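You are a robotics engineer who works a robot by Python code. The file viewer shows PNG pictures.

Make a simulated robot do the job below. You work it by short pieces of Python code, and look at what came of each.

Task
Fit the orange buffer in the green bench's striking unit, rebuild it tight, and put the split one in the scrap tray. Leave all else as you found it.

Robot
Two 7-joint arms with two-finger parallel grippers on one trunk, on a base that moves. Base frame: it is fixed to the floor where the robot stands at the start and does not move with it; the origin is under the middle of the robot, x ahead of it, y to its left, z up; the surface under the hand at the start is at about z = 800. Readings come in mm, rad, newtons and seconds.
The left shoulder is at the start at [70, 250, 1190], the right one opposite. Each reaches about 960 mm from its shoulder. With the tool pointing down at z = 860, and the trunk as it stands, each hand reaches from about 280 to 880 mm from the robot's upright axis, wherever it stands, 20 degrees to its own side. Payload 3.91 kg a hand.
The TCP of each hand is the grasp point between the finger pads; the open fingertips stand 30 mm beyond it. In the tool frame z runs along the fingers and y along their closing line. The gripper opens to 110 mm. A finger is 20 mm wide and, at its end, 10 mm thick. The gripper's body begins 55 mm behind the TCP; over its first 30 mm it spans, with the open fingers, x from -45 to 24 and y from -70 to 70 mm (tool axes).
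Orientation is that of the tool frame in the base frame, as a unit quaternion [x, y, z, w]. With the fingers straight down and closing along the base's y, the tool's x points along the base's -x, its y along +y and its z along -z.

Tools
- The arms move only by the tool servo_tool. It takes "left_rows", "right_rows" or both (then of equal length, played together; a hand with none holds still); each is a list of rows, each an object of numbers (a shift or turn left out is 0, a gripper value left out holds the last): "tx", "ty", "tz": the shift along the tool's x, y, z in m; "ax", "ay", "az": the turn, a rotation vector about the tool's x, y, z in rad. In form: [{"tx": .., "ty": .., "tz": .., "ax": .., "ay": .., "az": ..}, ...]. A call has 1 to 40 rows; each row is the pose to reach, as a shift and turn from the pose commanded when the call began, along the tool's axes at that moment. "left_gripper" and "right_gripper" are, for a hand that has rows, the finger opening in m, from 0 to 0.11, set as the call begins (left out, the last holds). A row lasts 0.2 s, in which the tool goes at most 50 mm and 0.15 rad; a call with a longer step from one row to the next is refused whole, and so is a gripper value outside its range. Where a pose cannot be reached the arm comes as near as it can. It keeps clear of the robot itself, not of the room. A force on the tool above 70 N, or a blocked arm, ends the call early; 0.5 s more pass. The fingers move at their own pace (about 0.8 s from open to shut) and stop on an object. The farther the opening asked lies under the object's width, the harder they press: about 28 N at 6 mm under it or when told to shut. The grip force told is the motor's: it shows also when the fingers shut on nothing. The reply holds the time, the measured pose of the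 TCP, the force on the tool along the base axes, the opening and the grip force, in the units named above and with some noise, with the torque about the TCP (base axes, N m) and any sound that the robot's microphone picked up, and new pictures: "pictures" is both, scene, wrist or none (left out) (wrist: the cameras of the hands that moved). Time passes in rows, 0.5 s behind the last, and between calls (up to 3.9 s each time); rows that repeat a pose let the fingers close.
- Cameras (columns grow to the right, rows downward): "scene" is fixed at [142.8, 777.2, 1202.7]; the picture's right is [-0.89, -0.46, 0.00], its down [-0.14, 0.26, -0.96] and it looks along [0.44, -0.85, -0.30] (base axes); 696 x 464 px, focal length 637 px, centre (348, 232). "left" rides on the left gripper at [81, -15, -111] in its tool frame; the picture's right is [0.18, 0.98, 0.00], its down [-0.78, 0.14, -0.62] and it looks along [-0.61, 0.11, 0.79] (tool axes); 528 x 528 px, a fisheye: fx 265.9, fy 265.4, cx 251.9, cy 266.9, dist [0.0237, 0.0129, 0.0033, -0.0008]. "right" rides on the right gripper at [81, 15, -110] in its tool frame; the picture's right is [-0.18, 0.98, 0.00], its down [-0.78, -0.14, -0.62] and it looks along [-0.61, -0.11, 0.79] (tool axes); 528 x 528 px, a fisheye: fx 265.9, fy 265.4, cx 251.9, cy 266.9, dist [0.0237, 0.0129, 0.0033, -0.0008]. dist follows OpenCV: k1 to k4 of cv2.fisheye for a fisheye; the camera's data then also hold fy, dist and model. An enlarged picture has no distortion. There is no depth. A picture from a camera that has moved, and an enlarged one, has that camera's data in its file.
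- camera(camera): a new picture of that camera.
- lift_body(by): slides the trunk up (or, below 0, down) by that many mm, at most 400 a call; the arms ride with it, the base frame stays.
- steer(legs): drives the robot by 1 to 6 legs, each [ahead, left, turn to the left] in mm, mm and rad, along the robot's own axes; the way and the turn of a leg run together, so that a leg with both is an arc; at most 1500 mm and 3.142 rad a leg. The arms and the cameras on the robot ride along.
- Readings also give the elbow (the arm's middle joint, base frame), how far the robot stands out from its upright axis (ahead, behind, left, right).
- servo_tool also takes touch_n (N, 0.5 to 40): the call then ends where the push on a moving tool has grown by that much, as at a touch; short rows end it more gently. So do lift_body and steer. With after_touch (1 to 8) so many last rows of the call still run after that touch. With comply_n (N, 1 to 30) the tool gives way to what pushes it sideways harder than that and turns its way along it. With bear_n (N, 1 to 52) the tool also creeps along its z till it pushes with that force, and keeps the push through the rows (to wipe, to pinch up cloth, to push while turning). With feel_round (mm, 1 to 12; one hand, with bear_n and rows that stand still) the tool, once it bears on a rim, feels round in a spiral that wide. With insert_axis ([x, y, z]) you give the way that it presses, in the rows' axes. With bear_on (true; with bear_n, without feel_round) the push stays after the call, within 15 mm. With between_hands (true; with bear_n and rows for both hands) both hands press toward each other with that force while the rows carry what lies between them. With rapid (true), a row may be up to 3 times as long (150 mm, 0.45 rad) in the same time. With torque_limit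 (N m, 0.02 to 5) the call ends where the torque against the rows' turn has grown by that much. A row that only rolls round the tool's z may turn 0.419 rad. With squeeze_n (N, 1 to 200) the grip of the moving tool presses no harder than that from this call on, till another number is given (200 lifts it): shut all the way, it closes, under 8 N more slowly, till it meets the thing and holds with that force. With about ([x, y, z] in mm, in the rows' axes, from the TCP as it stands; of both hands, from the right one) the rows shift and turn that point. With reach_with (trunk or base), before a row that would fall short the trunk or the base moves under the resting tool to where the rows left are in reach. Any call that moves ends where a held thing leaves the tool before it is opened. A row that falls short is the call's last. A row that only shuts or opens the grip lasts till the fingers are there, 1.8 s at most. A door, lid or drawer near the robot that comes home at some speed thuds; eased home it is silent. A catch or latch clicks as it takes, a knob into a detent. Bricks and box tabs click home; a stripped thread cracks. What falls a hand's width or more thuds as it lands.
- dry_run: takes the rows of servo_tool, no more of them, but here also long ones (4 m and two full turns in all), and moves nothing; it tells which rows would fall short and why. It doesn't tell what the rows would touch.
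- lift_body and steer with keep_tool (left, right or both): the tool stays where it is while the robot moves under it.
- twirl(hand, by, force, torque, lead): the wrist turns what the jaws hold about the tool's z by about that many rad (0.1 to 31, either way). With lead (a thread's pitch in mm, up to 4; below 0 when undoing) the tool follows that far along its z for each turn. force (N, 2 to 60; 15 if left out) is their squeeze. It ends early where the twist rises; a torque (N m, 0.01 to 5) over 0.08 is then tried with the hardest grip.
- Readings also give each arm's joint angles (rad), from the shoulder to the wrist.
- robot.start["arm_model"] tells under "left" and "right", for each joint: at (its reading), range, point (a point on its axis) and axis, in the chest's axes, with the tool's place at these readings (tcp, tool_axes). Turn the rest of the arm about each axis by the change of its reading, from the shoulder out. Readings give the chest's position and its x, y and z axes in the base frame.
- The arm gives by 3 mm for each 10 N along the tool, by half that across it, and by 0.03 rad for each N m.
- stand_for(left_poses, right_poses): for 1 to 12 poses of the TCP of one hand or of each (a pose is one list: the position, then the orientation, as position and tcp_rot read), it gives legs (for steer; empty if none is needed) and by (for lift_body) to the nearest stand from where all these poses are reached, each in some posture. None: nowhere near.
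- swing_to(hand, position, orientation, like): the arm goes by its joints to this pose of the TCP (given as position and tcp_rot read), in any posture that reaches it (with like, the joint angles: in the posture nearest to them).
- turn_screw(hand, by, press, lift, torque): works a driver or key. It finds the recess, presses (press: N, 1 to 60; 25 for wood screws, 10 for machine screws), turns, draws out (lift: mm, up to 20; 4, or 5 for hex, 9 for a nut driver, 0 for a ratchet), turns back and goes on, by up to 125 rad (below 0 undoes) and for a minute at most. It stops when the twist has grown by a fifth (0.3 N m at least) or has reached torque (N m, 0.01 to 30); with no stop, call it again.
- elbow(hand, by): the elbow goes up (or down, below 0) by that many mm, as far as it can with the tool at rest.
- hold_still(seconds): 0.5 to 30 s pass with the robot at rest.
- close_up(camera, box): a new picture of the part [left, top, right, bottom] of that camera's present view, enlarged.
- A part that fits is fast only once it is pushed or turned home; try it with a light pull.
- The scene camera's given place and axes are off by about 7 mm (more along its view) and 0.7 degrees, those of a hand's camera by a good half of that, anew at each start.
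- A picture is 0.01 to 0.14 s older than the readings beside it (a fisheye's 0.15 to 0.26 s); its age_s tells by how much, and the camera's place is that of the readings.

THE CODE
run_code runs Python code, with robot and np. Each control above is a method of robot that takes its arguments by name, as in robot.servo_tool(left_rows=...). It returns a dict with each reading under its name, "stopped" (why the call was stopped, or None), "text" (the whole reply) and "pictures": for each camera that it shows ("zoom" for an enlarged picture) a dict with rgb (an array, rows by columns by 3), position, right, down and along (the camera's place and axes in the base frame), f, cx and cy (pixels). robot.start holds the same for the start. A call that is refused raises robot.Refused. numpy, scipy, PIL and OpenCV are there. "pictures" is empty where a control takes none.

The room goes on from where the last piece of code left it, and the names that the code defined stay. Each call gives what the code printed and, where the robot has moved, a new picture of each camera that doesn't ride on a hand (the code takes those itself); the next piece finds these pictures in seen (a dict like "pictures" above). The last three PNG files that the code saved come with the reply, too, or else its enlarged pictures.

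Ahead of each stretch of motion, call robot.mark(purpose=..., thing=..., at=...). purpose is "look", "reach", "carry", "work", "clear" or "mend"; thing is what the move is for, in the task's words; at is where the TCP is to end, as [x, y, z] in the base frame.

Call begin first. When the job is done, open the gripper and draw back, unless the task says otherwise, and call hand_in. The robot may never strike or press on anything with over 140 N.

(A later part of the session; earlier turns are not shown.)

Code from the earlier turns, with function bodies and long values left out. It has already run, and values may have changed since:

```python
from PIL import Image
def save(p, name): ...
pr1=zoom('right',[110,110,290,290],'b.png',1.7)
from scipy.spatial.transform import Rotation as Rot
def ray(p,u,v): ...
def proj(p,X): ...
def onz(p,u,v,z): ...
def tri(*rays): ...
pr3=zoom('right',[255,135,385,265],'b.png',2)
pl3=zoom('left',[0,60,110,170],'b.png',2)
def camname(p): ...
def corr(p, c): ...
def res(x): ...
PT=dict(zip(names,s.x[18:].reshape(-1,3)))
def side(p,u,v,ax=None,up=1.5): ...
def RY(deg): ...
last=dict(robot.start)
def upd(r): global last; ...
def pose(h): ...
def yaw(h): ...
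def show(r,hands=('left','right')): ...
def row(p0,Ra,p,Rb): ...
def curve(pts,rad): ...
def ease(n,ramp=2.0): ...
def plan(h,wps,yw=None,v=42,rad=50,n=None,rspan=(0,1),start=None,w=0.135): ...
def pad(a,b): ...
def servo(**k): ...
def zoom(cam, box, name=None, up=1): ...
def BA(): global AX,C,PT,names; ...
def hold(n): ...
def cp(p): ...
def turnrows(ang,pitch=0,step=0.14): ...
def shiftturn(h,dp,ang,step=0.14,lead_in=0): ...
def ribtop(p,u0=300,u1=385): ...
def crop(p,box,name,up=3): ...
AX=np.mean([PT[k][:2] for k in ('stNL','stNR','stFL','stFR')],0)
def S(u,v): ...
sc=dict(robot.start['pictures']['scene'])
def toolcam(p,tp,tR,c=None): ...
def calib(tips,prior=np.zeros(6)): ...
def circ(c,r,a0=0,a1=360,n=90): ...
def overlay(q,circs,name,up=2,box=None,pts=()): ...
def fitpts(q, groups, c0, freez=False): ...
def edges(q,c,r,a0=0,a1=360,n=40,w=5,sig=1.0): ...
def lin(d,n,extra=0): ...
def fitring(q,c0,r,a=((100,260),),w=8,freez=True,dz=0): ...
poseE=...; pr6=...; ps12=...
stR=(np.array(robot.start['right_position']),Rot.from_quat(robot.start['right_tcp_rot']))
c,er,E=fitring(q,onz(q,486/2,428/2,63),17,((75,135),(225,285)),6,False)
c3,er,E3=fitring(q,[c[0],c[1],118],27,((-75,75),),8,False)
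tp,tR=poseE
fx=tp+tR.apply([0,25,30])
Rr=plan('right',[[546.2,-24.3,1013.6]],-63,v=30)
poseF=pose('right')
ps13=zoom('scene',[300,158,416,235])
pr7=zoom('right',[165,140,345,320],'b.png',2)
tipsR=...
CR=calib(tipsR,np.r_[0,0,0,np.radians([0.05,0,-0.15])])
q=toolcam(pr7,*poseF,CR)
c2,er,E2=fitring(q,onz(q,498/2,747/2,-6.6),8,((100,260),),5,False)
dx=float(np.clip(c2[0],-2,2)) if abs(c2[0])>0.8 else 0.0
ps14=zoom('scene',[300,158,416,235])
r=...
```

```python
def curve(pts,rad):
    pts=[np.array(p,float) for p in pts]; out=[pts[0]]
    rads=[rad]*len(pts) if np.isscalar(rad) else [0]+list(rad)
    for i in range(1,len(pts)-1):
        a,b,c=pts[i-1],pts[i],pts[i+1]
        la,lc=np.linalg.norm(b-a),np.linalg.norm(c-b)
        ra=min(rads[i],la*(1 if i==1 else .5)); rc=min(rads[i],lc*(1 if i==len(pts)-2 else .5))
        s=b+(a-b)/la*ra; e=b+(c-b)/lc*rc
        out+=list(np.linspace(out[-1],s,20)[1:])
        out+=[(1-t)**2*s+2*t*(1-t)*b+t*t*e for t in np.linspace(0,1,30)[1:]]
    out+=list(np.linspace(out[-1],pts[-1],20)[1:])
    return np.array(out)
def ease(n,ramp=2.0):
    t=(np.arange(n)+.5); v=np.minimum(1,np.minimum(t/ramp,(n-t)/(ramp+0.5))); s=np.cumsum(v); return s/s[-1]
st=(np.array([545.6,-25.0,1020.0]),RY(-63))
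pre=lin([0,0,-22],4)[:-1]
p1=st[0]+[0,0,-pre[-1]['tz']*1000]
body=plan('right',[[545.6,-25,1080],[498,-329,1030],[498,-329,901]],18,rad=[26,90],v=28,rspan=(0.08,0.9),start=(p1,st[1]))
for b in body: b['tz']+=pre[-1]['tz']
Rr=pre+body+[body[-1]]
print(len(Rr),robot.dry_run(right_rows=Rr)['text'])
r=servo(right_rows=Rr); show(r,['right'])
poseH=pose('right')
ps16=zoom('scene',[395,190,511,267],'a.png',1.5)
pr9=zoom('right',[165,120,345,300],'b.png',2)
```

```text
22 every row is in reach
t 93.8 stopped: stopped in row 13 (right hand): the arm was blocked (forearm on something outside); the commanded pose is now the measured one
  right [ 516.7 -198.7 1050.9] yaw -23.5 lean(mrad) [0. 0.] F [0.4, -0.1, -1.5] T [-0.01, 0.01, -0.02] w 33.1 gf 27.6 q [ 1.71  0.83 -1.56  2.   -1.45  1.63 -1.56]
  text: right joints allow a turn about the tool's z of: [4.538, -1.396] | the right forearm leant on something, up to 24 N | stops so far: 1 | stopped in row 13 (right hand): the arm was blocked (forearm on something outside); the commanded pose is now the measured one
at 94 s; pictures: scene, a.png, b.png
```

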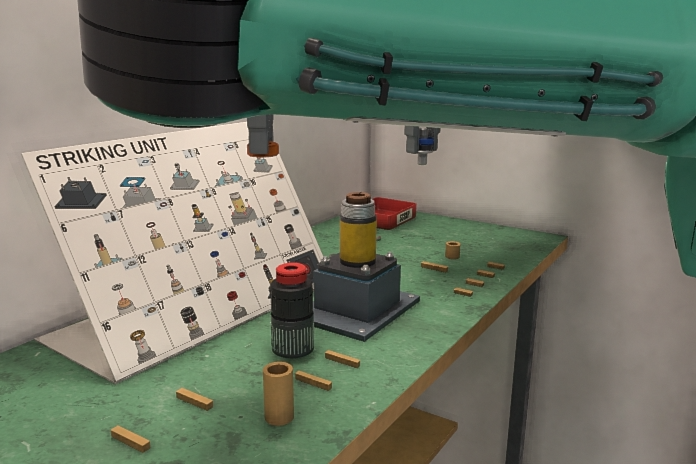

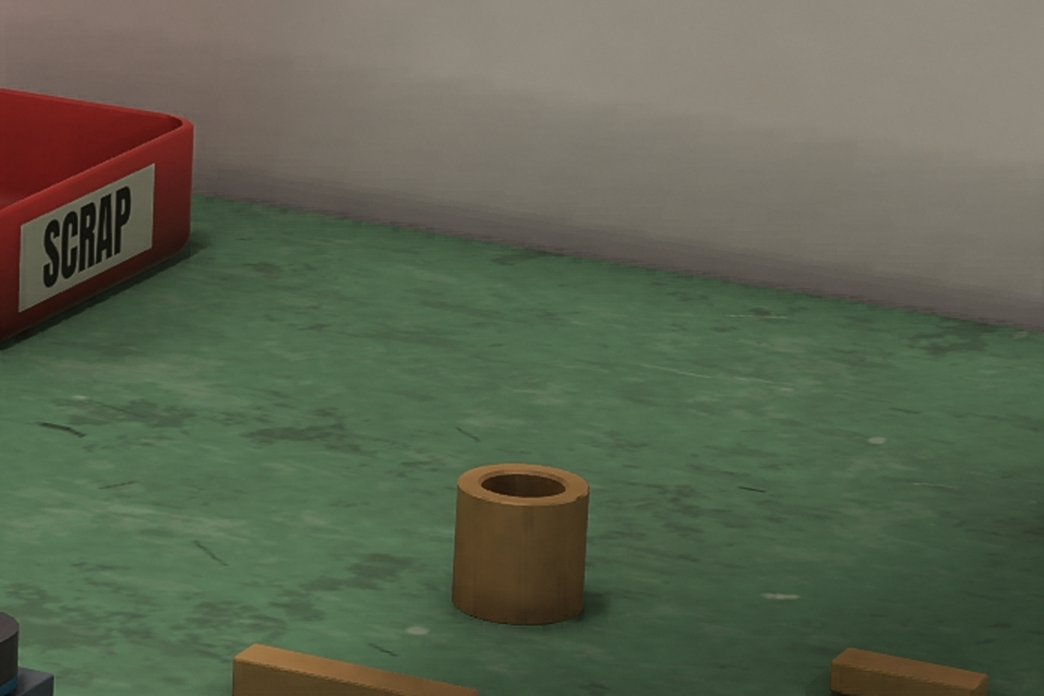

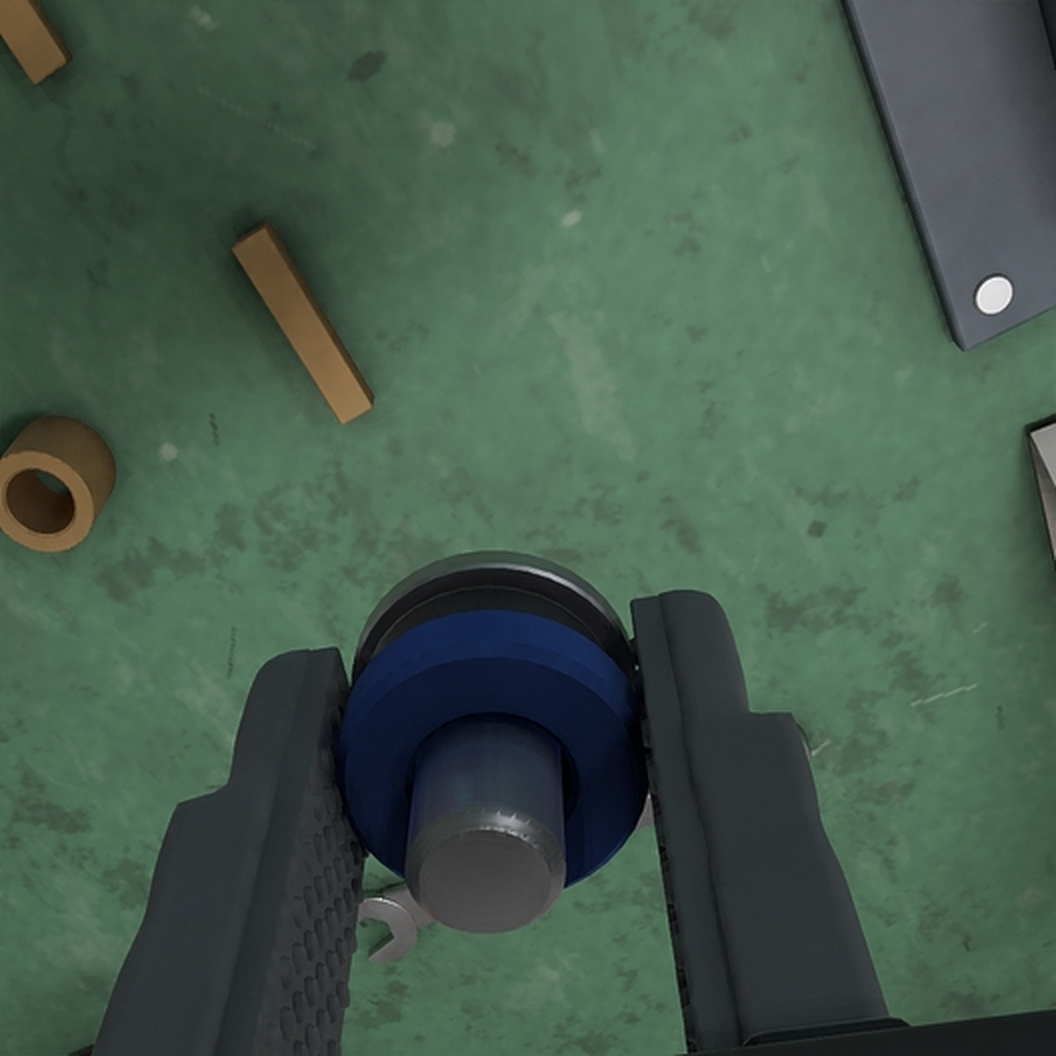

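```python
print(r['text'])
print('bench corner',onz(cp(sc),567,237,800),'edge',onz(cp(ps16),200/1.5,197/1.5,800),onz(cp(ps16),1040/1.5,330/1.5,800))
R0p=dict(robot.start['pictures'].get('right',{})) 
pw=robot.camera(camera='right')['pictures']['right']; pw['cam']='right'; Image.fromarray(pw['rgb']).resize((1056,1056),Image.LANCZOS).save('a.png')
pw2=robot.camera(camera='left')['pictures']['left']; pw2['cam']='left'; Image.fromarray(pw2['rgb']).resize((1056,1056),Image.LANCZOS).save('b.png')
ps17=zoom('scene',[364,105,480,182],'c.png',1.5)
print('wall foot',onz(cp(pl3),800/2,620/2,0),onz(cp(pl3),746/2,300/2,0),onz(cp(pl3),725/2,20/2,0),onz(cp(pr1),280/1.7,5/1.7,0),onz(cp(pr1),300/1.7,105/1.7,0))
print('dark thing',onz(cp(pl3),746/2,297/2,0),onz(cp(pl3),795/2,318/2,0))
```

```text
clock: 93.8
left_position: [560.8, 190.0, 1108.3]
left_tcp_rot: [-0.235, 0.972, -0.001, 0.002]
left_wrist_force: [0.4, -1.0, -0.5]
left_ft_torque: [-0.03, 0.0, 0.03]
left_grip_width: 34.3
left_grip_force: 28.0
left_joint angles: [1.67, 0.733, -1.379, 1.827, 1.703, -1.794, 1.59]
left_elbow: [376.6, 502.3, 1214.4]
right_position: [516.7, -198.7, 1050.9]
right_tcp_rot: [0.204, 0.979, 0.0, 0.0]
right_wrist_force: [0.4, -0.1, -1.5]
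right_ft_torque: [-0.01, 0.01, -0.02]
right_grip_width: 33.1
right_grip_force: 27.6
right_joint angles: [1.705, 0.834, -1.564, 2.002, -1.445, 1.627, -1.56]
right_elbow: [351.4, -538.0, 1219.5]
right joints allow a turn about the tool's z of: [4.538, -1.396]
the right forearm leant on something, up to 24 N
trunk travel left (down, up): [-616.0, 324.0]
robot x, y, heading: [-0.3, -0.3, 0.002]
stands out: [612.0, 290.0, 581.0, 601.0]
chest position: [4.3, 1.1, 1178.9]
chest axes: [[1.0, -0.0001, -0.0043], [0.0001, 1.0, -0.001], [0.0043, 0.001, 1.0]]
stops so far: 1
stopped in row 13 (right hand): the arm was blocked (forearm on something outside); the commanded pose is now the measured one
bench corner [ 328.95 -569.91  800.  ] edge [ 684.74 -611.11  800.  ] [ 453.89 -591.77  800.  ]
wall foot [ 296.61 -571.82    0.  ] [  21.22 -552.38    0.  ] [-155.64 -512.64    0.  ] [ 284.62 -572.92    0.  ] [ 370.87 -588.14    0.  ]
dark thing [  18.99 -551.61    0.  ] [  23.52 -496.86    0.  ]
at 94 s; pictures: a.png, b.png, c.png
```

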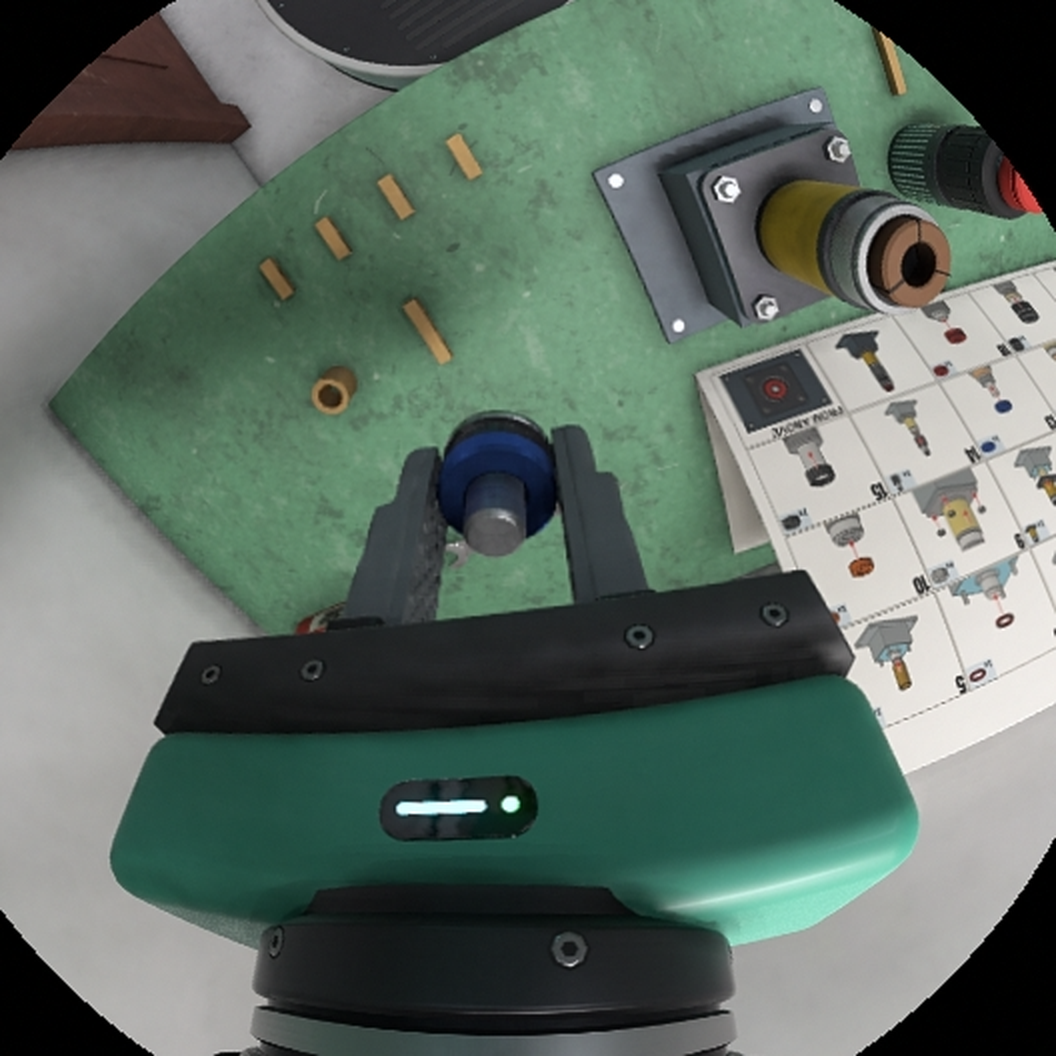

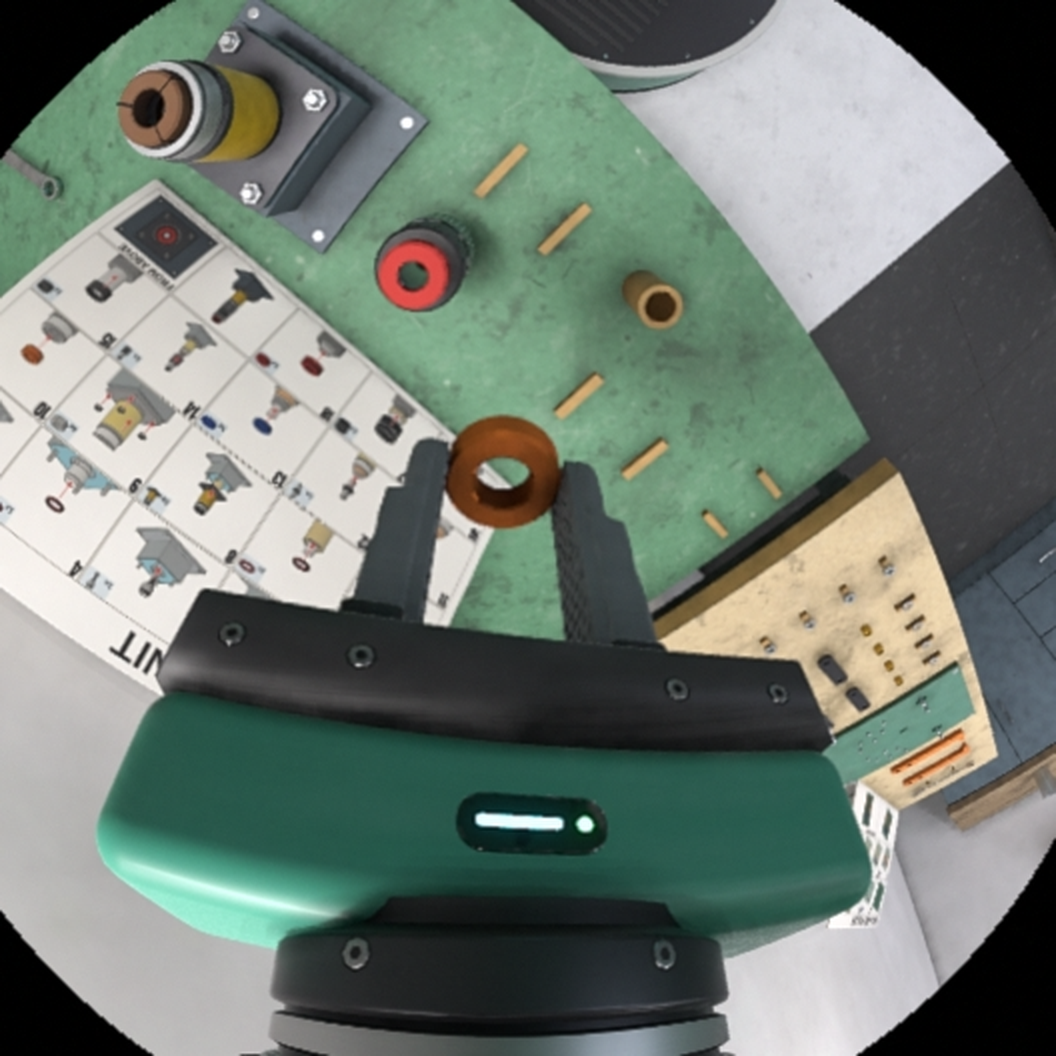

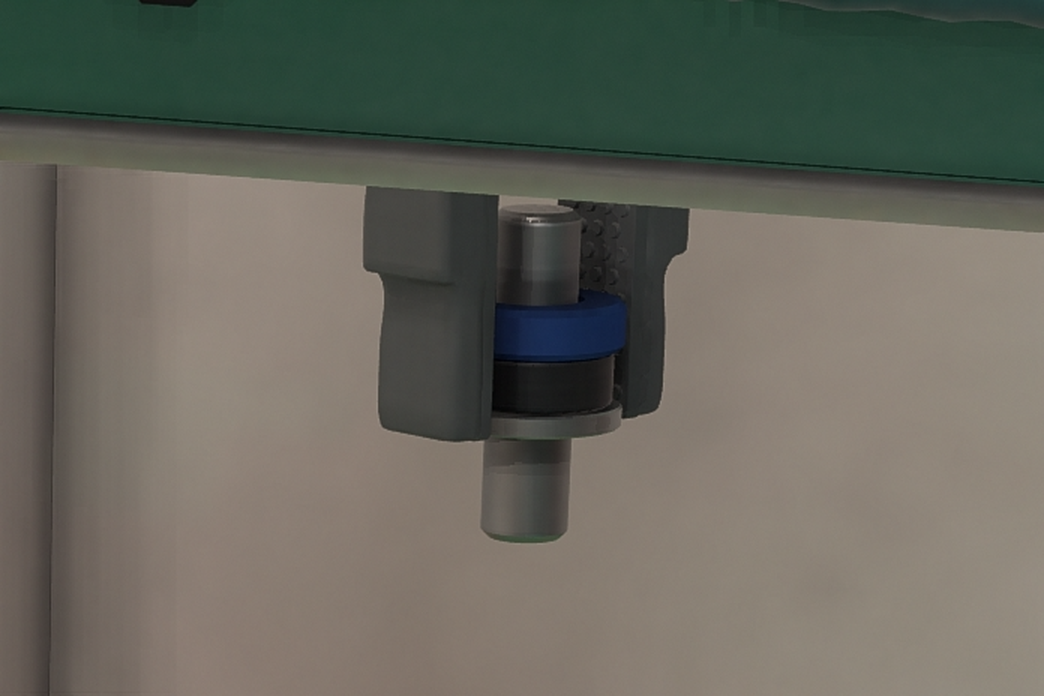

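```python
AM=robot.start['arm_model']
def fk(h,q,chest=None):
    m=AM[h]; cpos=np.array(last['chest position']) if chest is None else np.array(chest); cax=np.array(last['chest axes']).T
    Rm=np.eye(3); t=np.zeros(3); P=[];A=[]
    for i in range(7):
        p=np.array(m['point'][i]); a=np.array(m['axis'][i]); a=a/np.linalg.norm(a)
        P.append(Rm@p+t); A.append(Rm@a)
        Ri=Rot.from_rotvec(a*(q[i]-m['at'][i])).as_matrix()
        t=t+Rm@(p-Ri@p); Rm=Rm@Ri
    tcp=Rm@np.array(m['tcp'])+t; Rt=Rm@np.array(m['tool_axes']).T
    return cax@tcp+cpos, Rot.from_matrix(cax@Rt), np.array(P)@cax.T+cpos, np.array(A)@cax.T
def jac(h,q):
    p,R,P,A=fk(h,q); return np.vstack([np.cross(A,p-P).T/1000,A.T]),p,R,P
def ikstep(h,q,pt,Rt):
    q=np.array(q,float)
    for _ in range(8):
        J,p,R,P=jac(h,q); e=np.r_[(pt-p)/1000,(Rt*R.inv()).as_rotvec()]
        q=q+J.T@np.linalg.solve(J@J.T+1e-6*np.eye(6),e)
    return q
def simrows(h,q,rows):
    p0,Ra,_,_=fk(h,q); out=[]
    for w in rows:
        pt=p0+Ra.apply([w.get(k,0)*1000 for k in('tx','ty','tz')]); Rt=Ra*Rot.from_rotvec([w.get(k,0) for k in('ax','ay','az')])
        q=ikstep(h,q,pt,Rt); out.append((pt,q.copy(),fk(h,q)[2][3]))
    return out
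def swivel(h,q,dz):
    q=np.array(q,float); p0,Ra,P,_=fk(h,q); z1=P[3][2]+dz
    for _ in range(400):
        J=jac(h,q)[0]; nv=np.linalg.svd(J)[2][-1]
        if (fk(h,q+nv*1e-3)[2][3][2]-fk(h,q)[2][3][2])*dz<0: nv=-nv
        q=ikstep(h,q+nv*0.01,p0,Ra)
        if (fk(h,q)[2][3][2]-z1)*dz>=0: break
    return q
def wallgap(e): return e[1]-(-538-0.09*(e[0]-351))
qn=np.array(last['right_joint angles']); print(fk('right',qn)[0],fk('right',qn)[2][3])
o=simrows('right',[1.69,0.39,-1.63,1.76,-1.47,1.53,-0.68],Rr)
for i in (10,11,12): print('replay',o[i][0],o[i][1],o[i][2])
print(robot.dry_run(right_rows=Rr[:2]).keys())
for dz in (160,200,240):
    q1=swivel('right',qn,dz); print(dz,q1,fk('right',q1)[2][3])
    stp=(fk('right',q1)[0],fk('right',q1)[1])
    o=simrows('right',q1,plan('right',[[498,-329,1000],[498,-329,858]],18,rad=80,v=28,start=stp))
    print('  tube',o[-1][1],o[-1][2],'min gap',min(wallgap(x[2]) for x in o))
    q2=o[-1][1]; o=simrows('right',q2,plan('right',[[498,-329,1040],[546,-24,1060],[546,-24,1005]],18,rad=50,start=fk('right',q2)[:2]))
    print('  unit',o[-1][1],o[-1][2],'min gap',min(wallgap(x[2]) for x in o))
    q3=o[-1][1]; o=simrows('right',q3,plan('right',[[546,-24,1040],[600,-250,1000],[715,-475,930],[715,-475,840]],0,rad=50,start=fk('right',q3)[:2]))
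    print('  tray',o[-1][1],o[-1][2],'min gap',min(wallgap(x[2]) for x in o))
```

```text
[ 512.85 -199.37 1051.32] [ 350.91 -532.17 1217.41]
replay [ 515.9  -187.06 1054.42] [ 1.71  0.8  -1.57  1.99 -1.44  1.62 -1.48] [ 359.05 -523.39 1220.57]
replay [ 511.74 -214.31 1049.77] [ 1.7   0.87 -1.56  2.01 -1.45  1.62 -1.64] [ 339.72 -543.14 1215.34]
replay [ 507.58 -241.55 1045.11] [ 1.69  0.94 -1.57  2.03 -1.46  1.62 -1.8 ] [ 319.18 -561.29 1210.35]
dict_keys(['stopped', 'text', 'every row is in reach', 'pictures'])
160 [ 2.28  0.67 -2.29  2.   -1.15  1.17 -1.69] [ 323.37 -487.35 1378.11]
  tube [ 1.98  0.92 -2.49  1.99 -1.57  0.95 -2.51] [ 306.63 -560.95 1264.64] min gap -41.19370688755589
  unit [ 2.07  0.25 -2.15  1.74 -1.12  1.09 -2.22] [ 419.19 -332.34 1356.81] min gap -47.43207997588911
  tray [ 1.67  0.7  -2.31  0.97 -1.08  1.08 -3.02] [ 384.73 -496.29 1196.85] min gap 22.59736767620268
200 [ 2.39  0.58 -2.45  2.   -1.04  1.05 -1.76] [ 314.62 -458.6  1417.52]
  tube [ 2.07  0.83 -2.64  1.99 -1.49  0.83 -2.51] [ 320.98 -538.12 1297.57] min gap -17.524735626097254
  unit [ 2.15  0.19 -2.26  1.74 -1.01  1.   -2.28] [ 408.09 -310.85 1384.84] min gap -27.27031235064203
  tray [ 1.71  0.67 -2.43  0.97 -0.98  1.03 -3.05] [ 390.88 -486.98 1209.37] min gap 36.56991024086909
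240 [ 2.49  0.46 -2.61  2.   -0.88  0.91 -1.88] [ 304.25 -416.53 1457.78]
  tube [ 2.15  0.7  -2.8   1.99 -1.38  0.68 -2.54] [ 338.86 -502.46 1334.26] min gap 20.560650515484895
  unit [ 2.23  0.12 -2.37  1.74 -0.87  0.91 -2.36] [ 394.63 -284.25 1411.1 ] min gap 4.0711124117042345
  tray [ 1.75  0.63 -2.55  0.97 -0.86  0.99 -3.09] [ 397.59 -475.73 1221.38] min gap 52.67335248968493
at 94 s; pictures: scene
```

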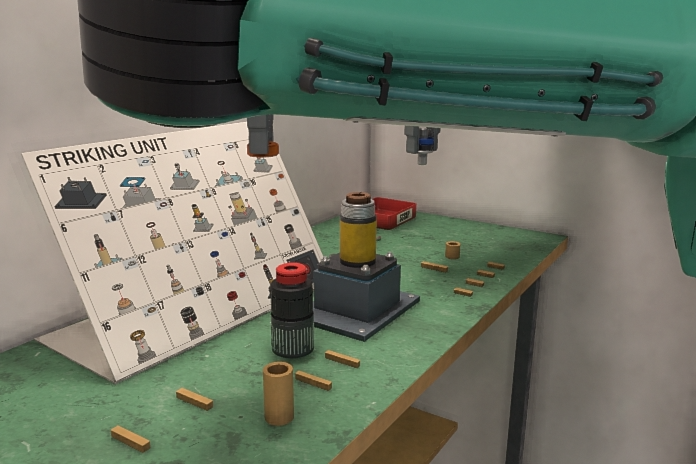

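```python
RNG={h:np.array(AM[h]['range']) for h in AM}
def margin(h,qs): 
    qs=np.array(qs); return np.round(np.minimum(qs-RNG[h][:,0],RNG[h][:,1]-qs).min(0),2)
ch0=list(last['chest position'])
def rebase(h,q,d):
    p0,Ra,_,_=fk(h,q)
    for s in np.linspace(0,1,8)[1:]:
        q=ikstep(h,q,p0-np.array(d)*s,Ra)
    return q
for dx,dy,dz in [(0,100,120),(0,130,60),(0,150,0),(0,130,120),(20,170,0),(20,200,0)]:
    last['chest position']=ch0
    q1=rebase('right',qn,[dx,dy,0]); ql=rebase('left',np.array(last['left_joint angles']),[dx,dy,0])
    last['chest position']=[ch0[0]+dx,ch0[1]+dy,ch0[2]]
    if dz: q1=swivel('right',q1,dz)
    print('==',dx,dy,dz,q1,fk('right',q1)[2][3],'left elbow',fk('left',ql)[2][3])
    q=q1
    for nm,wp,yw in [('tube',[[498,-329,1000],[498,-329,858]],0),('unit',[[498,-329,1040],[546,-24,1060],[546,-24,1005]],-20),('tray',[[546,-24,1040],[600,-250,1000],[705,-468,930],[705,-468,840]],-40),('tube',[[705,-468,910],[498,-329,910],[498,-329,858]],0)]:
        o=simrows('right',q,plan('right',wp,yw,rad=50,start=fk('right',q)[:2])); q=o[-1][1]
        print('  ',nm,q,o[-1][2],'gap %.0f'%min(wallgap(x[2]) for x in o),'err %.1f'%np.linalg.norm(fk('right',q)[0]-wp[-1]),margin('right',[x[1] for x in o]))
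last['chest position']=ch0
```

```text
== 0 100 120 [ 2.27  0.94 -2.28  2.   -1.25  1.31 -1.86] [ 267.85 -463.51 1329.45] left elbow [ 426.51  528.07 1221.71]
   tube [ 1.99  1.15 -2.47  1.9  -1.57  1.04 -2.48] [ 235.1  -509.69 1236.65] gap 4 err 0.0 [0.69 1.34 0.09 0.51 1.3  0.66 0.53]
   unit [ 2.09  0.49 -2.2   1.86 -1.2   1.12 -1.65] [ 388.91 -322.31 1348.78] gap 3 err 0.0 [0.64 0.89 0.1  0.53 1.31 0.6  0.53]
   tray [ 1.61  0.76 -2.27  0.79 -1.04  1.13 -2.55] [ 369.37 -415.29 1178.08] gap 83 err 0.0 [0.82 0.89 0.22 0.65 1.62 0.78 0.45]
   tube [ 2.    1.15 -2.48  1.9  -1.56  1.03 -2.48] [ 236.07 -508.91 1238.73] gap 14 err 0.0 [0.88 1.17 0.08 0.61 1.3  0.82 0.41]
== 0 130 60 [ 2.05  1.08 -1.99  1.99 -1.37  1.49 -1.88] [ 254.32 -464.17 1265.99] left elbow [ 437.77  532.65 1224.22]
   tube [ 1.78  1.27 -2.18  1.86 -1.63  1.16 -2.57] [ 202.52 -496.92 1195.82] gap 19 err 0.0 [0.92 1.23 0.39 0.53 1.23 0.51 0.44]
   unit [ 1.92  0.64 -1.97  1.88 -1.36  1.32 -1.64] [ 383.71 -344.89 1284.46] gap 18 err 0.0 [0.9  1.05 0.4  0.54 1.24 0.46 0.44]
   tray [ 1.5   0.79 -2.01  0.68 -1.2   1.22 -2.61] [ 362.45 -391.17 1148.81] gap 86 err 0.0 [1.   1.05 0.51 0.63 1.47 0.62 0.39]
   tube [ 1.78  1.27 -2.17  1.86 -1.63  1.16 -2.57] [ 202.38 -496.99 1195.46] gap 25 err 0.0 [1.12 1.2  0.39 0.65 1.23 0.72 0.35]
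== 0 150 0 [ 1.71  1.15 -1.57  1.98 -1.47  1.66 -1.91] [ 248.6  -456.95 1203.99] left elbow [ 444.32  535.15 1225.86]
   tube [ 1.43  1.34 -1.75  1.83 -1.69  1.27 -2.63] [ 180.37 -483.84 1159.77] gap 33 err 0.0 [1.27 1.18 0.82 0.54 1.17 0.35 0.37]
   unit [ 1.63  0.74 -1.61  1.9  -1.53  1.56 -1.64] [ 378.17 -354.36 1197.87] gap 32 err 0.0 [1.26 1.14 0.83 0.55 1.18 0.34 0.38]
   tray [ 1.36  0.79 -1.62  0.58 -1.48  1.33 -2.66] [ 357.92 -370.27 1115.71] gap 92 err 0.0 [1.29 1.14 0.93 0.55 1.31 0.4  0.34]
   tube [ 1.41  1.34 -1.73  1.83 -1.69  1.27 -2.63] [ 179.88 -483.91 1158.3 ] gap 37 err 0.0 [1.48 1.2  0.84 0.57 1.17 0.59 0.3 ]
== 0 130 120 [ 2.32  0.99 -2.34  1.99 -1.26  1.32 -1.93] [ 249.15 -445.87 1326.53] left elbow [ 437.77  532.65 1224.22]
   tube [ 2.04  1.19 -2.52  1.86 -1.54  1.03 -2.56] [ 220.61 -485.9  1237.19] gap 27 err 0.0 [0.64 1.31 0.04 0.53 1.32 0.65 0.44]
   unit [ 2.13  0.54 -2.25  1.88 -1.19  1.11 -1.7 ] [ 374.86 -312.04 1353.31] gap 26 err 0.0 [0.59 0.94 0.05 0.54 1.33 0.59 0.44]
   tray [ 1.58  0.75 -2.28  0.68 -0.98  1.16 -2.65] [ 372.38 -381.64 1168.8 ] gap 106 err 0.0 [0.79 0.95 0.18 0.63 1.63 0.77 0.35]
   tube [ 2.04  1.18 -2.53  1.86 -1.54  1.03 -2.56] [ 221.16 -485.49 1238.34] gap 37 err 0.0 [0.85 1.16 0.04 0.65 1.32 0.81 0.31]
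== 20 170 0 [ 1.71  1.23 -1.56  2.02 -1.47  1.67 -1.93] [ 241.8  -449.32 1201.03] left elbow [ 468.41  542.33 1228.05]
   tube [ 1.43  1.4  -1.77  1.85 -1.69  1.26 -2.67] [ 175.51 -470.31 1163.71] gap 47 err 0.0 [1.26 1.12 0.8  0.5  1.17 0.34 0.33]
   unit [ 1.63  0.81 -1.61  1.97 -1.53  1.56 -1.63] [ 379.75 -355.16 1197.23] gap 46 err 0.0 [1.26 1.11 0.81 0.5  1.18 0.33 0.34]
   tray [ 1.36  0.86 -1.63  0.65 -1.47  1.32 -2.66] [ 358.89 -369.92 1119.16] gap 98 err 0.0 [1.29 1.21 0.93 0.54 1.31 0.4  0.34]
   tube [ 1.41  1.4  -1.74  1.85 -1.69  1.26 -2.67] [ 174.96 -470.36 1162.11] gap 50 err 0.0 [1.48 1.15 0.83 0.63 1.17 0.6  0.3 ]
== 20 200 0 [ 1.71  1.28 -1.56  1.99 -1.48  1.68 -2.01] [ 222.91 -426.66 1198.44] left elbow [ 475.93  544.55 1230.44]
   tube [ 1.44  1.43 -1.77  1.8  -1.67  1.25 -2.76] [ 165.32 -442.47 1165.51] gap 74 err 0.0 [1.26 1.09 0.8  0.53 1.2  0.33 0.25]
   unit [ 1.63  0.88 -1.61  1.98 -1.53  1.57 -1.69] [ 360.08 -344.54 1195.83] gap 74 err 0.0 [1.26 1.09 0.81 0.52 1.2  0.33 0.25]
   tray [ 1.34  0.81 -1.62  0.46 -1.45  1.34 -2.8 ] [ 373.73 -324.04 1113.08] gap 122 err 0.0 [1.29 1.21 0.93 0.43 1.31 0.4  0.2 ]
   tube [ 1.41  1.43 -1.73  1.8  -1.67  1.26 -2.76] [ 164.71 -442.52 1163.75] gap 77 err 0.0 [1.48 1.13 0.83 0.45 1.19 0.59 0.18]
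at 94 s; pictures: none, as the robot has not moved
```

```python
robot.mark(purpose='mend',thing="room between the right elbow and the side wall",at=[516.7,-198.7,1050.9])
r=upd(robot.steer(legs=[[20,180,0]],keep_tool='both')); show(r)
print(last['robot x, y, heading'],last['chest position'],last['left_elbow'],last['right_elbow'],last['stands out'])
q=np.array(last['right_joint angles'])
Rr=plan('right',[[498,-329,1010],[498,-329,890]],18,rad=90,v=28,rspan=(0,0.85))
o=simrows('right',q,Rr); print(o[-1][1],o[-1][2],min(wallgap(x[2]) for x in o),margin('right',[x[1] for x in o]))
ps18=zoom('scene',[364,105,480,182],'a.png',1.5)
```

```text
t 98.2 stopped: None
  left [ 560.8  190.3 1108.8] yaw 27.3 lean(mrad) [2. 0.] F [0.5, -0.9, 1.4] T [-0.01, 0.04, -0.02] w 34.3 gf 27.9 q [ 1.67  0.33 -1.39  1.71  1.69 -1.76  1.87]
  right [ 518.6 -198.2 1049.4] yaw -23.4 lean(mrad) [-1.  4.] F [-0.2, -0.3, -0.8] T [-0.02, -0.01, 0.0] w 33.1 gf 27.8 q [ 1.67  1.24 -1.52  2.01 -1.48  1.68 -1.96]
  text: the right forearm leant on something, up to 8 N | stops so far: 1
[18.0, 184.3, 0.001] [23.6, 182.0, 1183.5] [473.3, 544.8, 1228.0] [238.8, -439.3, 1197.7] [588.0, 290.0, 428.0, 699.0]
[ 1.44  1.45 -1.69  1.87 -1.67  1.33 -3.02] [ 158.53 -462.71 1170.66] 55.923328297662806 [ 1.3   1.1   0.87  0.5   1.2   0.33 -0.02]
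at 98 s; pictures: scene, a.png
```

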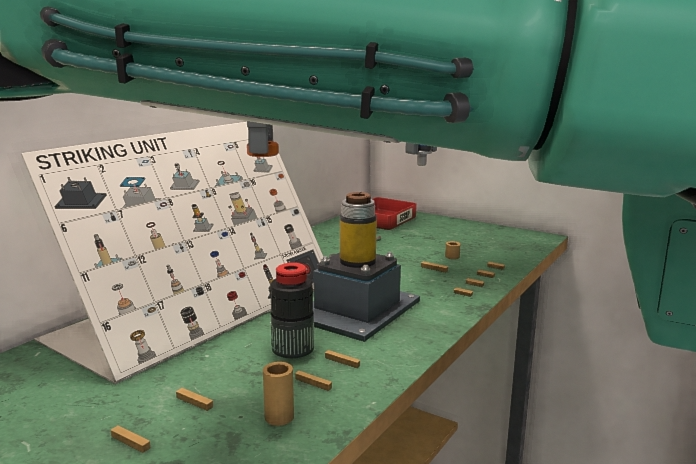

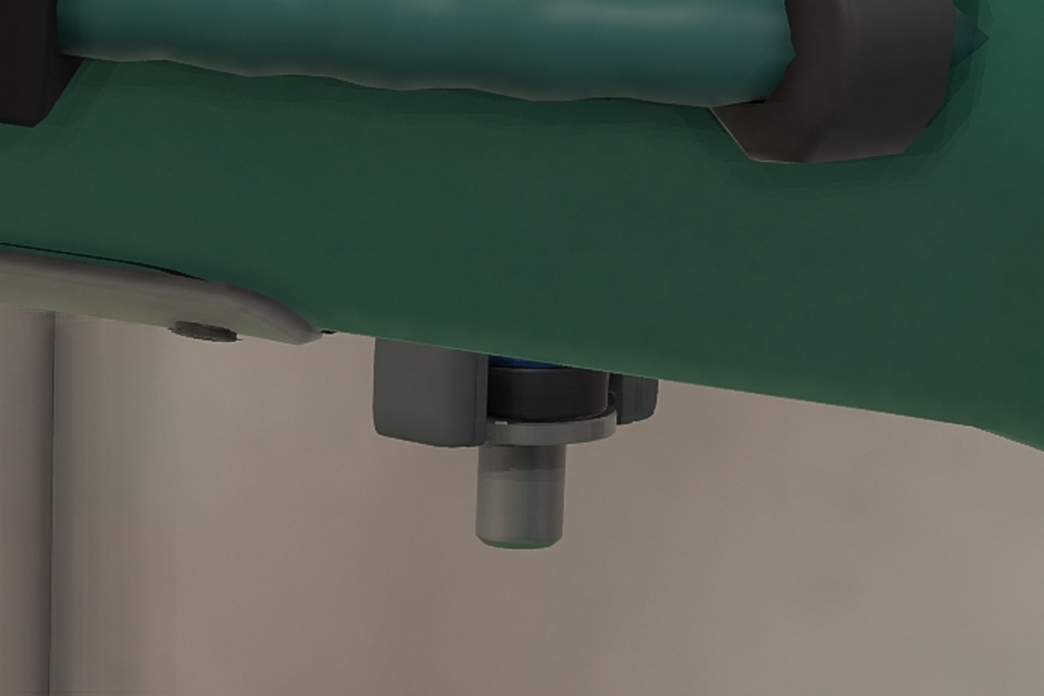

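```python
robot.mark(purpose='carry',thing="washer with the anvil and blue ring on it",at=[498,-329,858])
Rr=plan('right',[[498,-329,1000],[498,-329,888]],-23,rad=90,v=28,rspan=(0,0.85))
o=simrows('right',q,Rr); print(o[-1][1],o[-1][2],min(wallgap(x[2]) for x in o))
r=servo(right_rows=Rr+[Rr[-1]]*2); show(r,['right']); print(last['right_elbow'],last['stands out'])
poseH=pose('right')
ps19=zoom('scene',[395,190,511,267]); crop(ps19,(200,110,500,430),'a.png',3)
pr10=zoom('right',[165,140,345,320],'b.png',2)
```

```text
[ 1.43  1.44 -1.69  1.87 -1.67  1.33 -2.3 ] [ 159.02 -462.61 1170.44] 56.13227972181903
t 101.5 stopped: None
  right [ 496.7 -326.9  888.8] yaw -23.0 lean(mrad) [-2.  0.] F [0.4, 0.1, -0.8] T [0.0, -0.01, 0.02] w 33.1 gf 28.4 q [ 1.37  1.44 -1.62  1.87 -1.67  1.34 -2.3 ]
  text: right joints allow a turn about the tool's z of: [5.236, -0.698] | stops so far: 1
[159.9, -459.0, 1168.8] [587.0, 290.0, 429.0, 715.0]
at 102 s; pictures: scene, a.png, b.png
```

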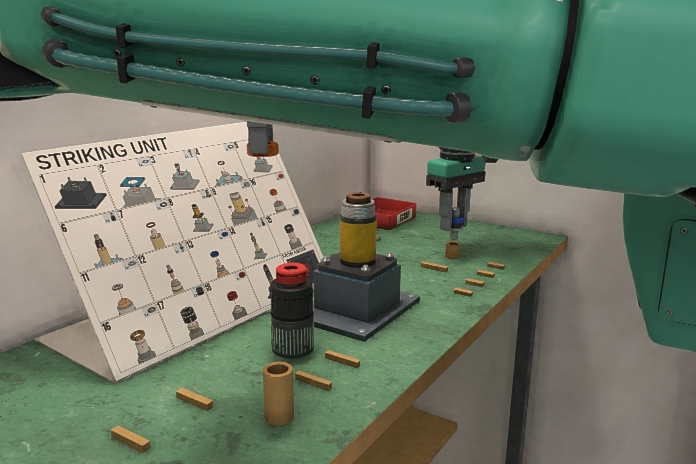

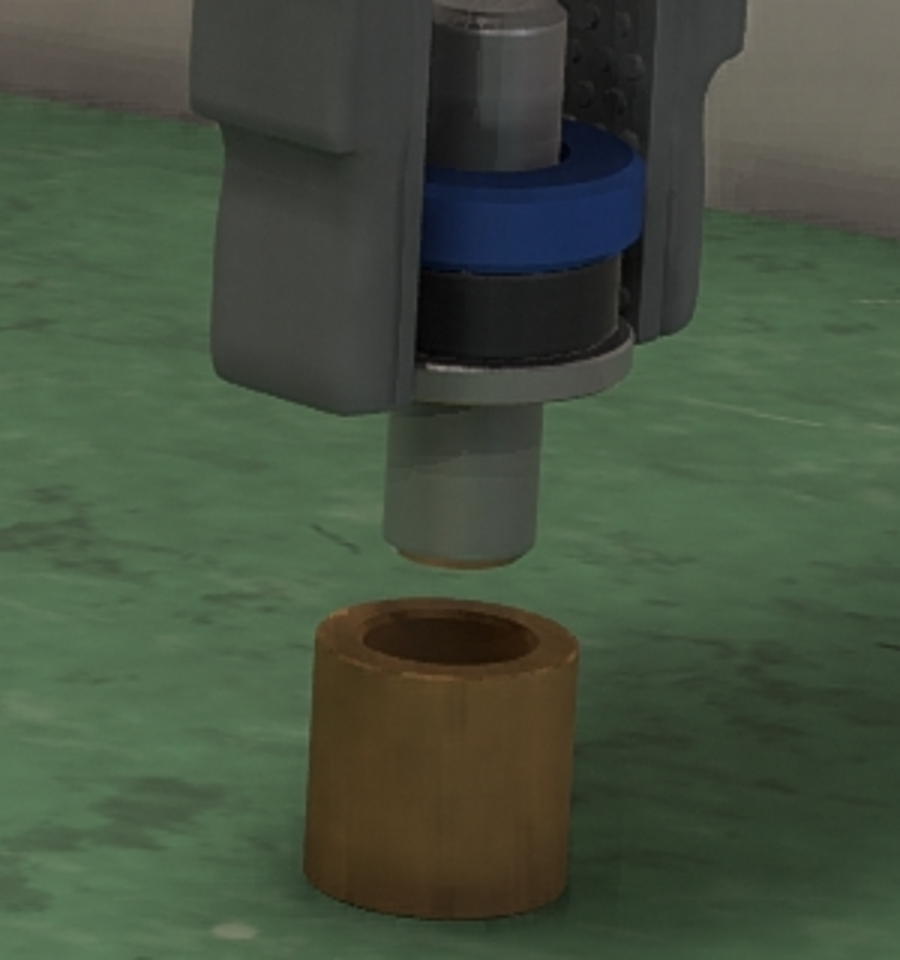

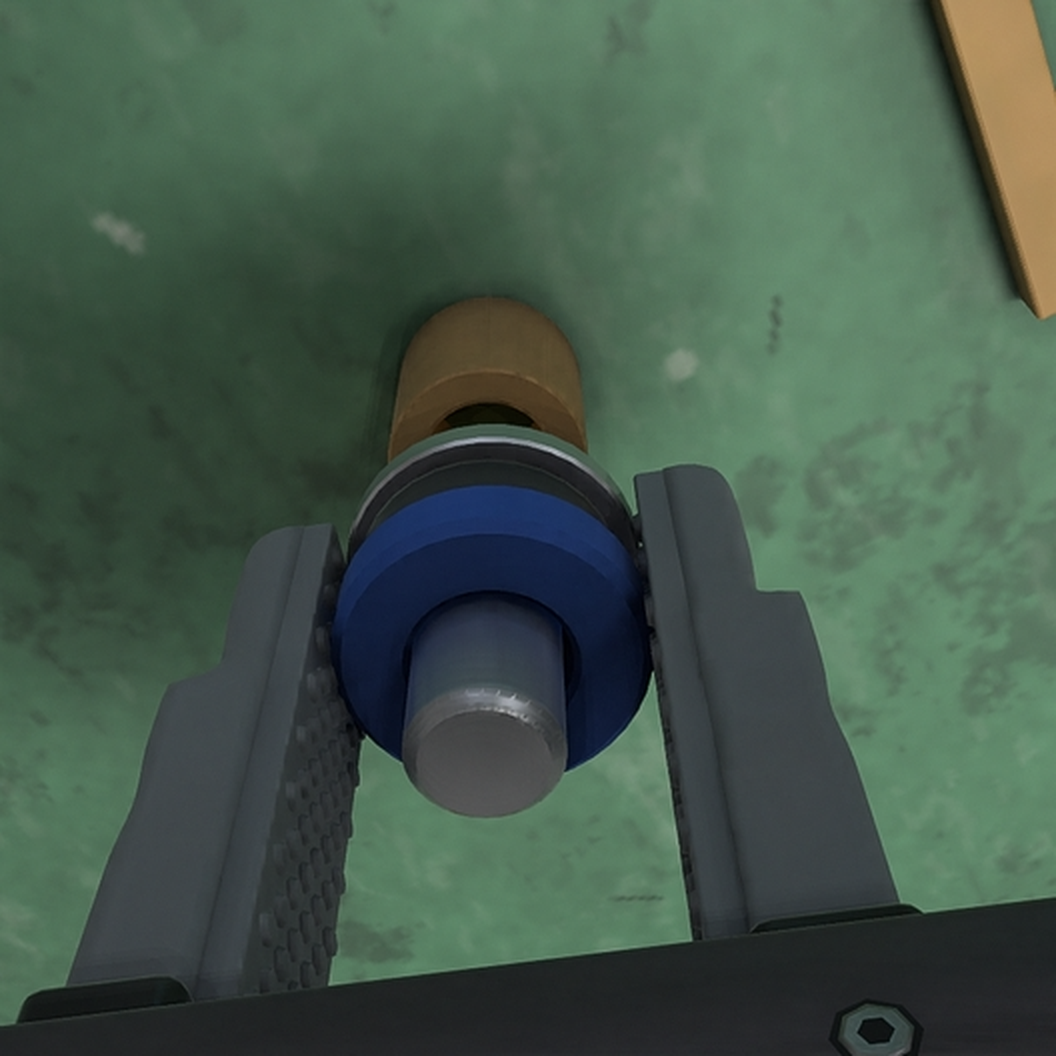

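```python
tb=PT['tubeS'][:2]
S=lambda u,v: side(ps19,200+u/3,110+v/3,tb,up=1)
print('shank',S(384,535),S(537,545),S(460,553),'tube',S(315,633),S(579,646),'washer',S(633,350))
q_=toolcam(pr10,*poseH,CR)
ct,er,E=fitring(q_,[0,-1,88.5],14,((-75,75),),8,False); print('tube foot',ct,er)
ct2,er,E2=fitring(q_,[ct[0],ct[1],60.5],14,((-70,70),),4,False); print('tube top',ct2,er)
cw,er,E3=fitring(q_,[0.7,0,30],17,((-55,55),),5,False); print('washer',cw,er)
ca,er,E4=fitring(q_,onz(q_,486/2,752/2,-6.6),8,((100,260),),5,False); print('anvil top',ca,er)
cb,er,E5=fitring(q_,[ca[0],ca[1],7.3],9.3,((-70,70),),4,False); print('blue hole',cb,er)
overlay(q_,[(ct,14,-90,90),(ct2,14,-90,90),(cw,17,-80,80),(ca,8)],'a.png',3,(120,120,380,430),[E,E2,E3,E4,E5])
```

```text
shank (6.78, 839.1) (-9.11, 838.9) (-1.2, 837.6) tube (13.45, 828.0) (-14.03, 828.1) washer (-17.88, 860.8)
tube foot [-3.14 -1.94 88.5 ] 0.07233051613797414
tube top [-2.71 -2.12 60.5 ] 0.14648359964013302
washer [ 0.66  0.15 30.  ] 0.09662750587453317
anvil top [ 0.59 -0.36 -6.6 ] 0.05158405268462829
blue hole [1.15 0.26 7.3 ] 0.02458817529785229
at 102 s; pictures: a.png
```

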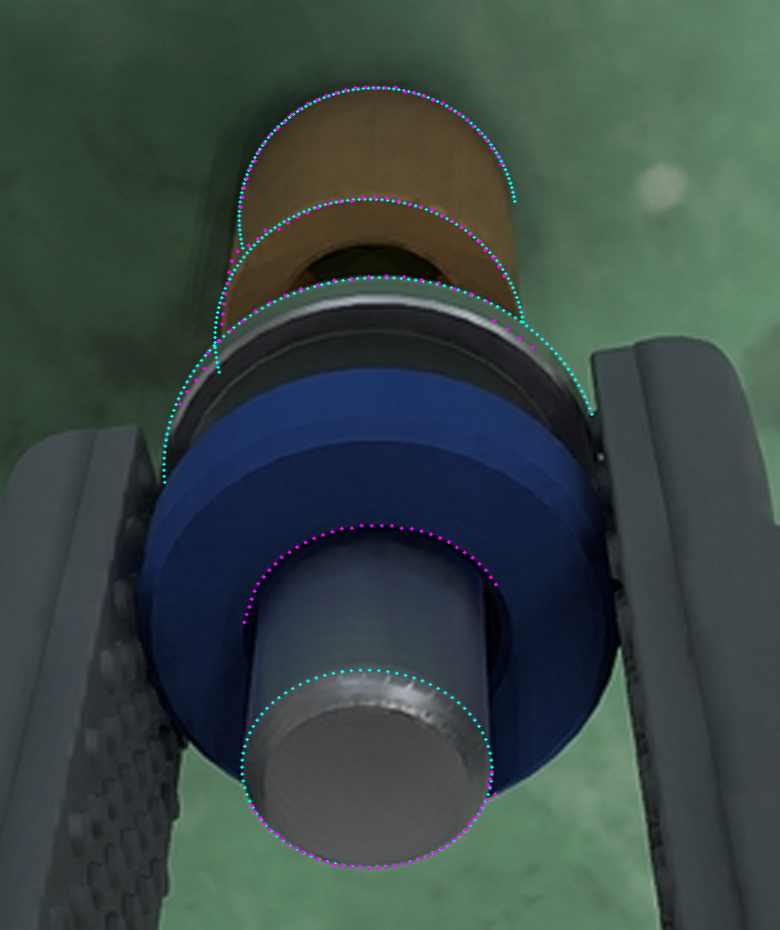

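```python
def down(dx,dy,zs,k=2):
    return [dict(tx=dx/1000*min(1,(i+1)/k),ty=dy/1000*min(1,(i+1)/k),tz=float(z)/1000) for i,z in enumerate(zs)]
r=servo(right_rows=down(-2.9,-1.85,[1.5,4,6.5,9,11.5,14,18,22,26,28,29.5,31,32.5]),touch_n=3); show(r,['right'])
poseI=pose('right')
ps20=zoom('scene',[395,190,511,267]); crop(ps20,(200,110,500,430),'a.png',3)
pr11=zoom('right',[165,140,345,320],'b.png',2)
```

```text
t 103.6 stopped: stopped in row 8 (right hand): the force on the tool changed by as much as was asked; the commanded pose now lies on the row's line, as far along as the tool got
  right [ 498.4 -330.4  876.8] yaw -23.0 lean(mrad) [-0. -2.] F [0.9, -0.4, -1.4] T [-0.08, -0.04, -0.02] w 33.1 gf 27.3 q [ 1.35  1.43 -1.63  1.85 -1.69  1.31 -2.3 ]
  text: right joints allow a turn about the tool's z of: [5.236, -0.698] | stops so far: 1 | stopped in row 8 (right hand): the force on the tool changed by as much as was asked; the commanded pose now lies on the row's line, as far along as the tool got
at 104 s; pictures: scene, a.png, b.png
```

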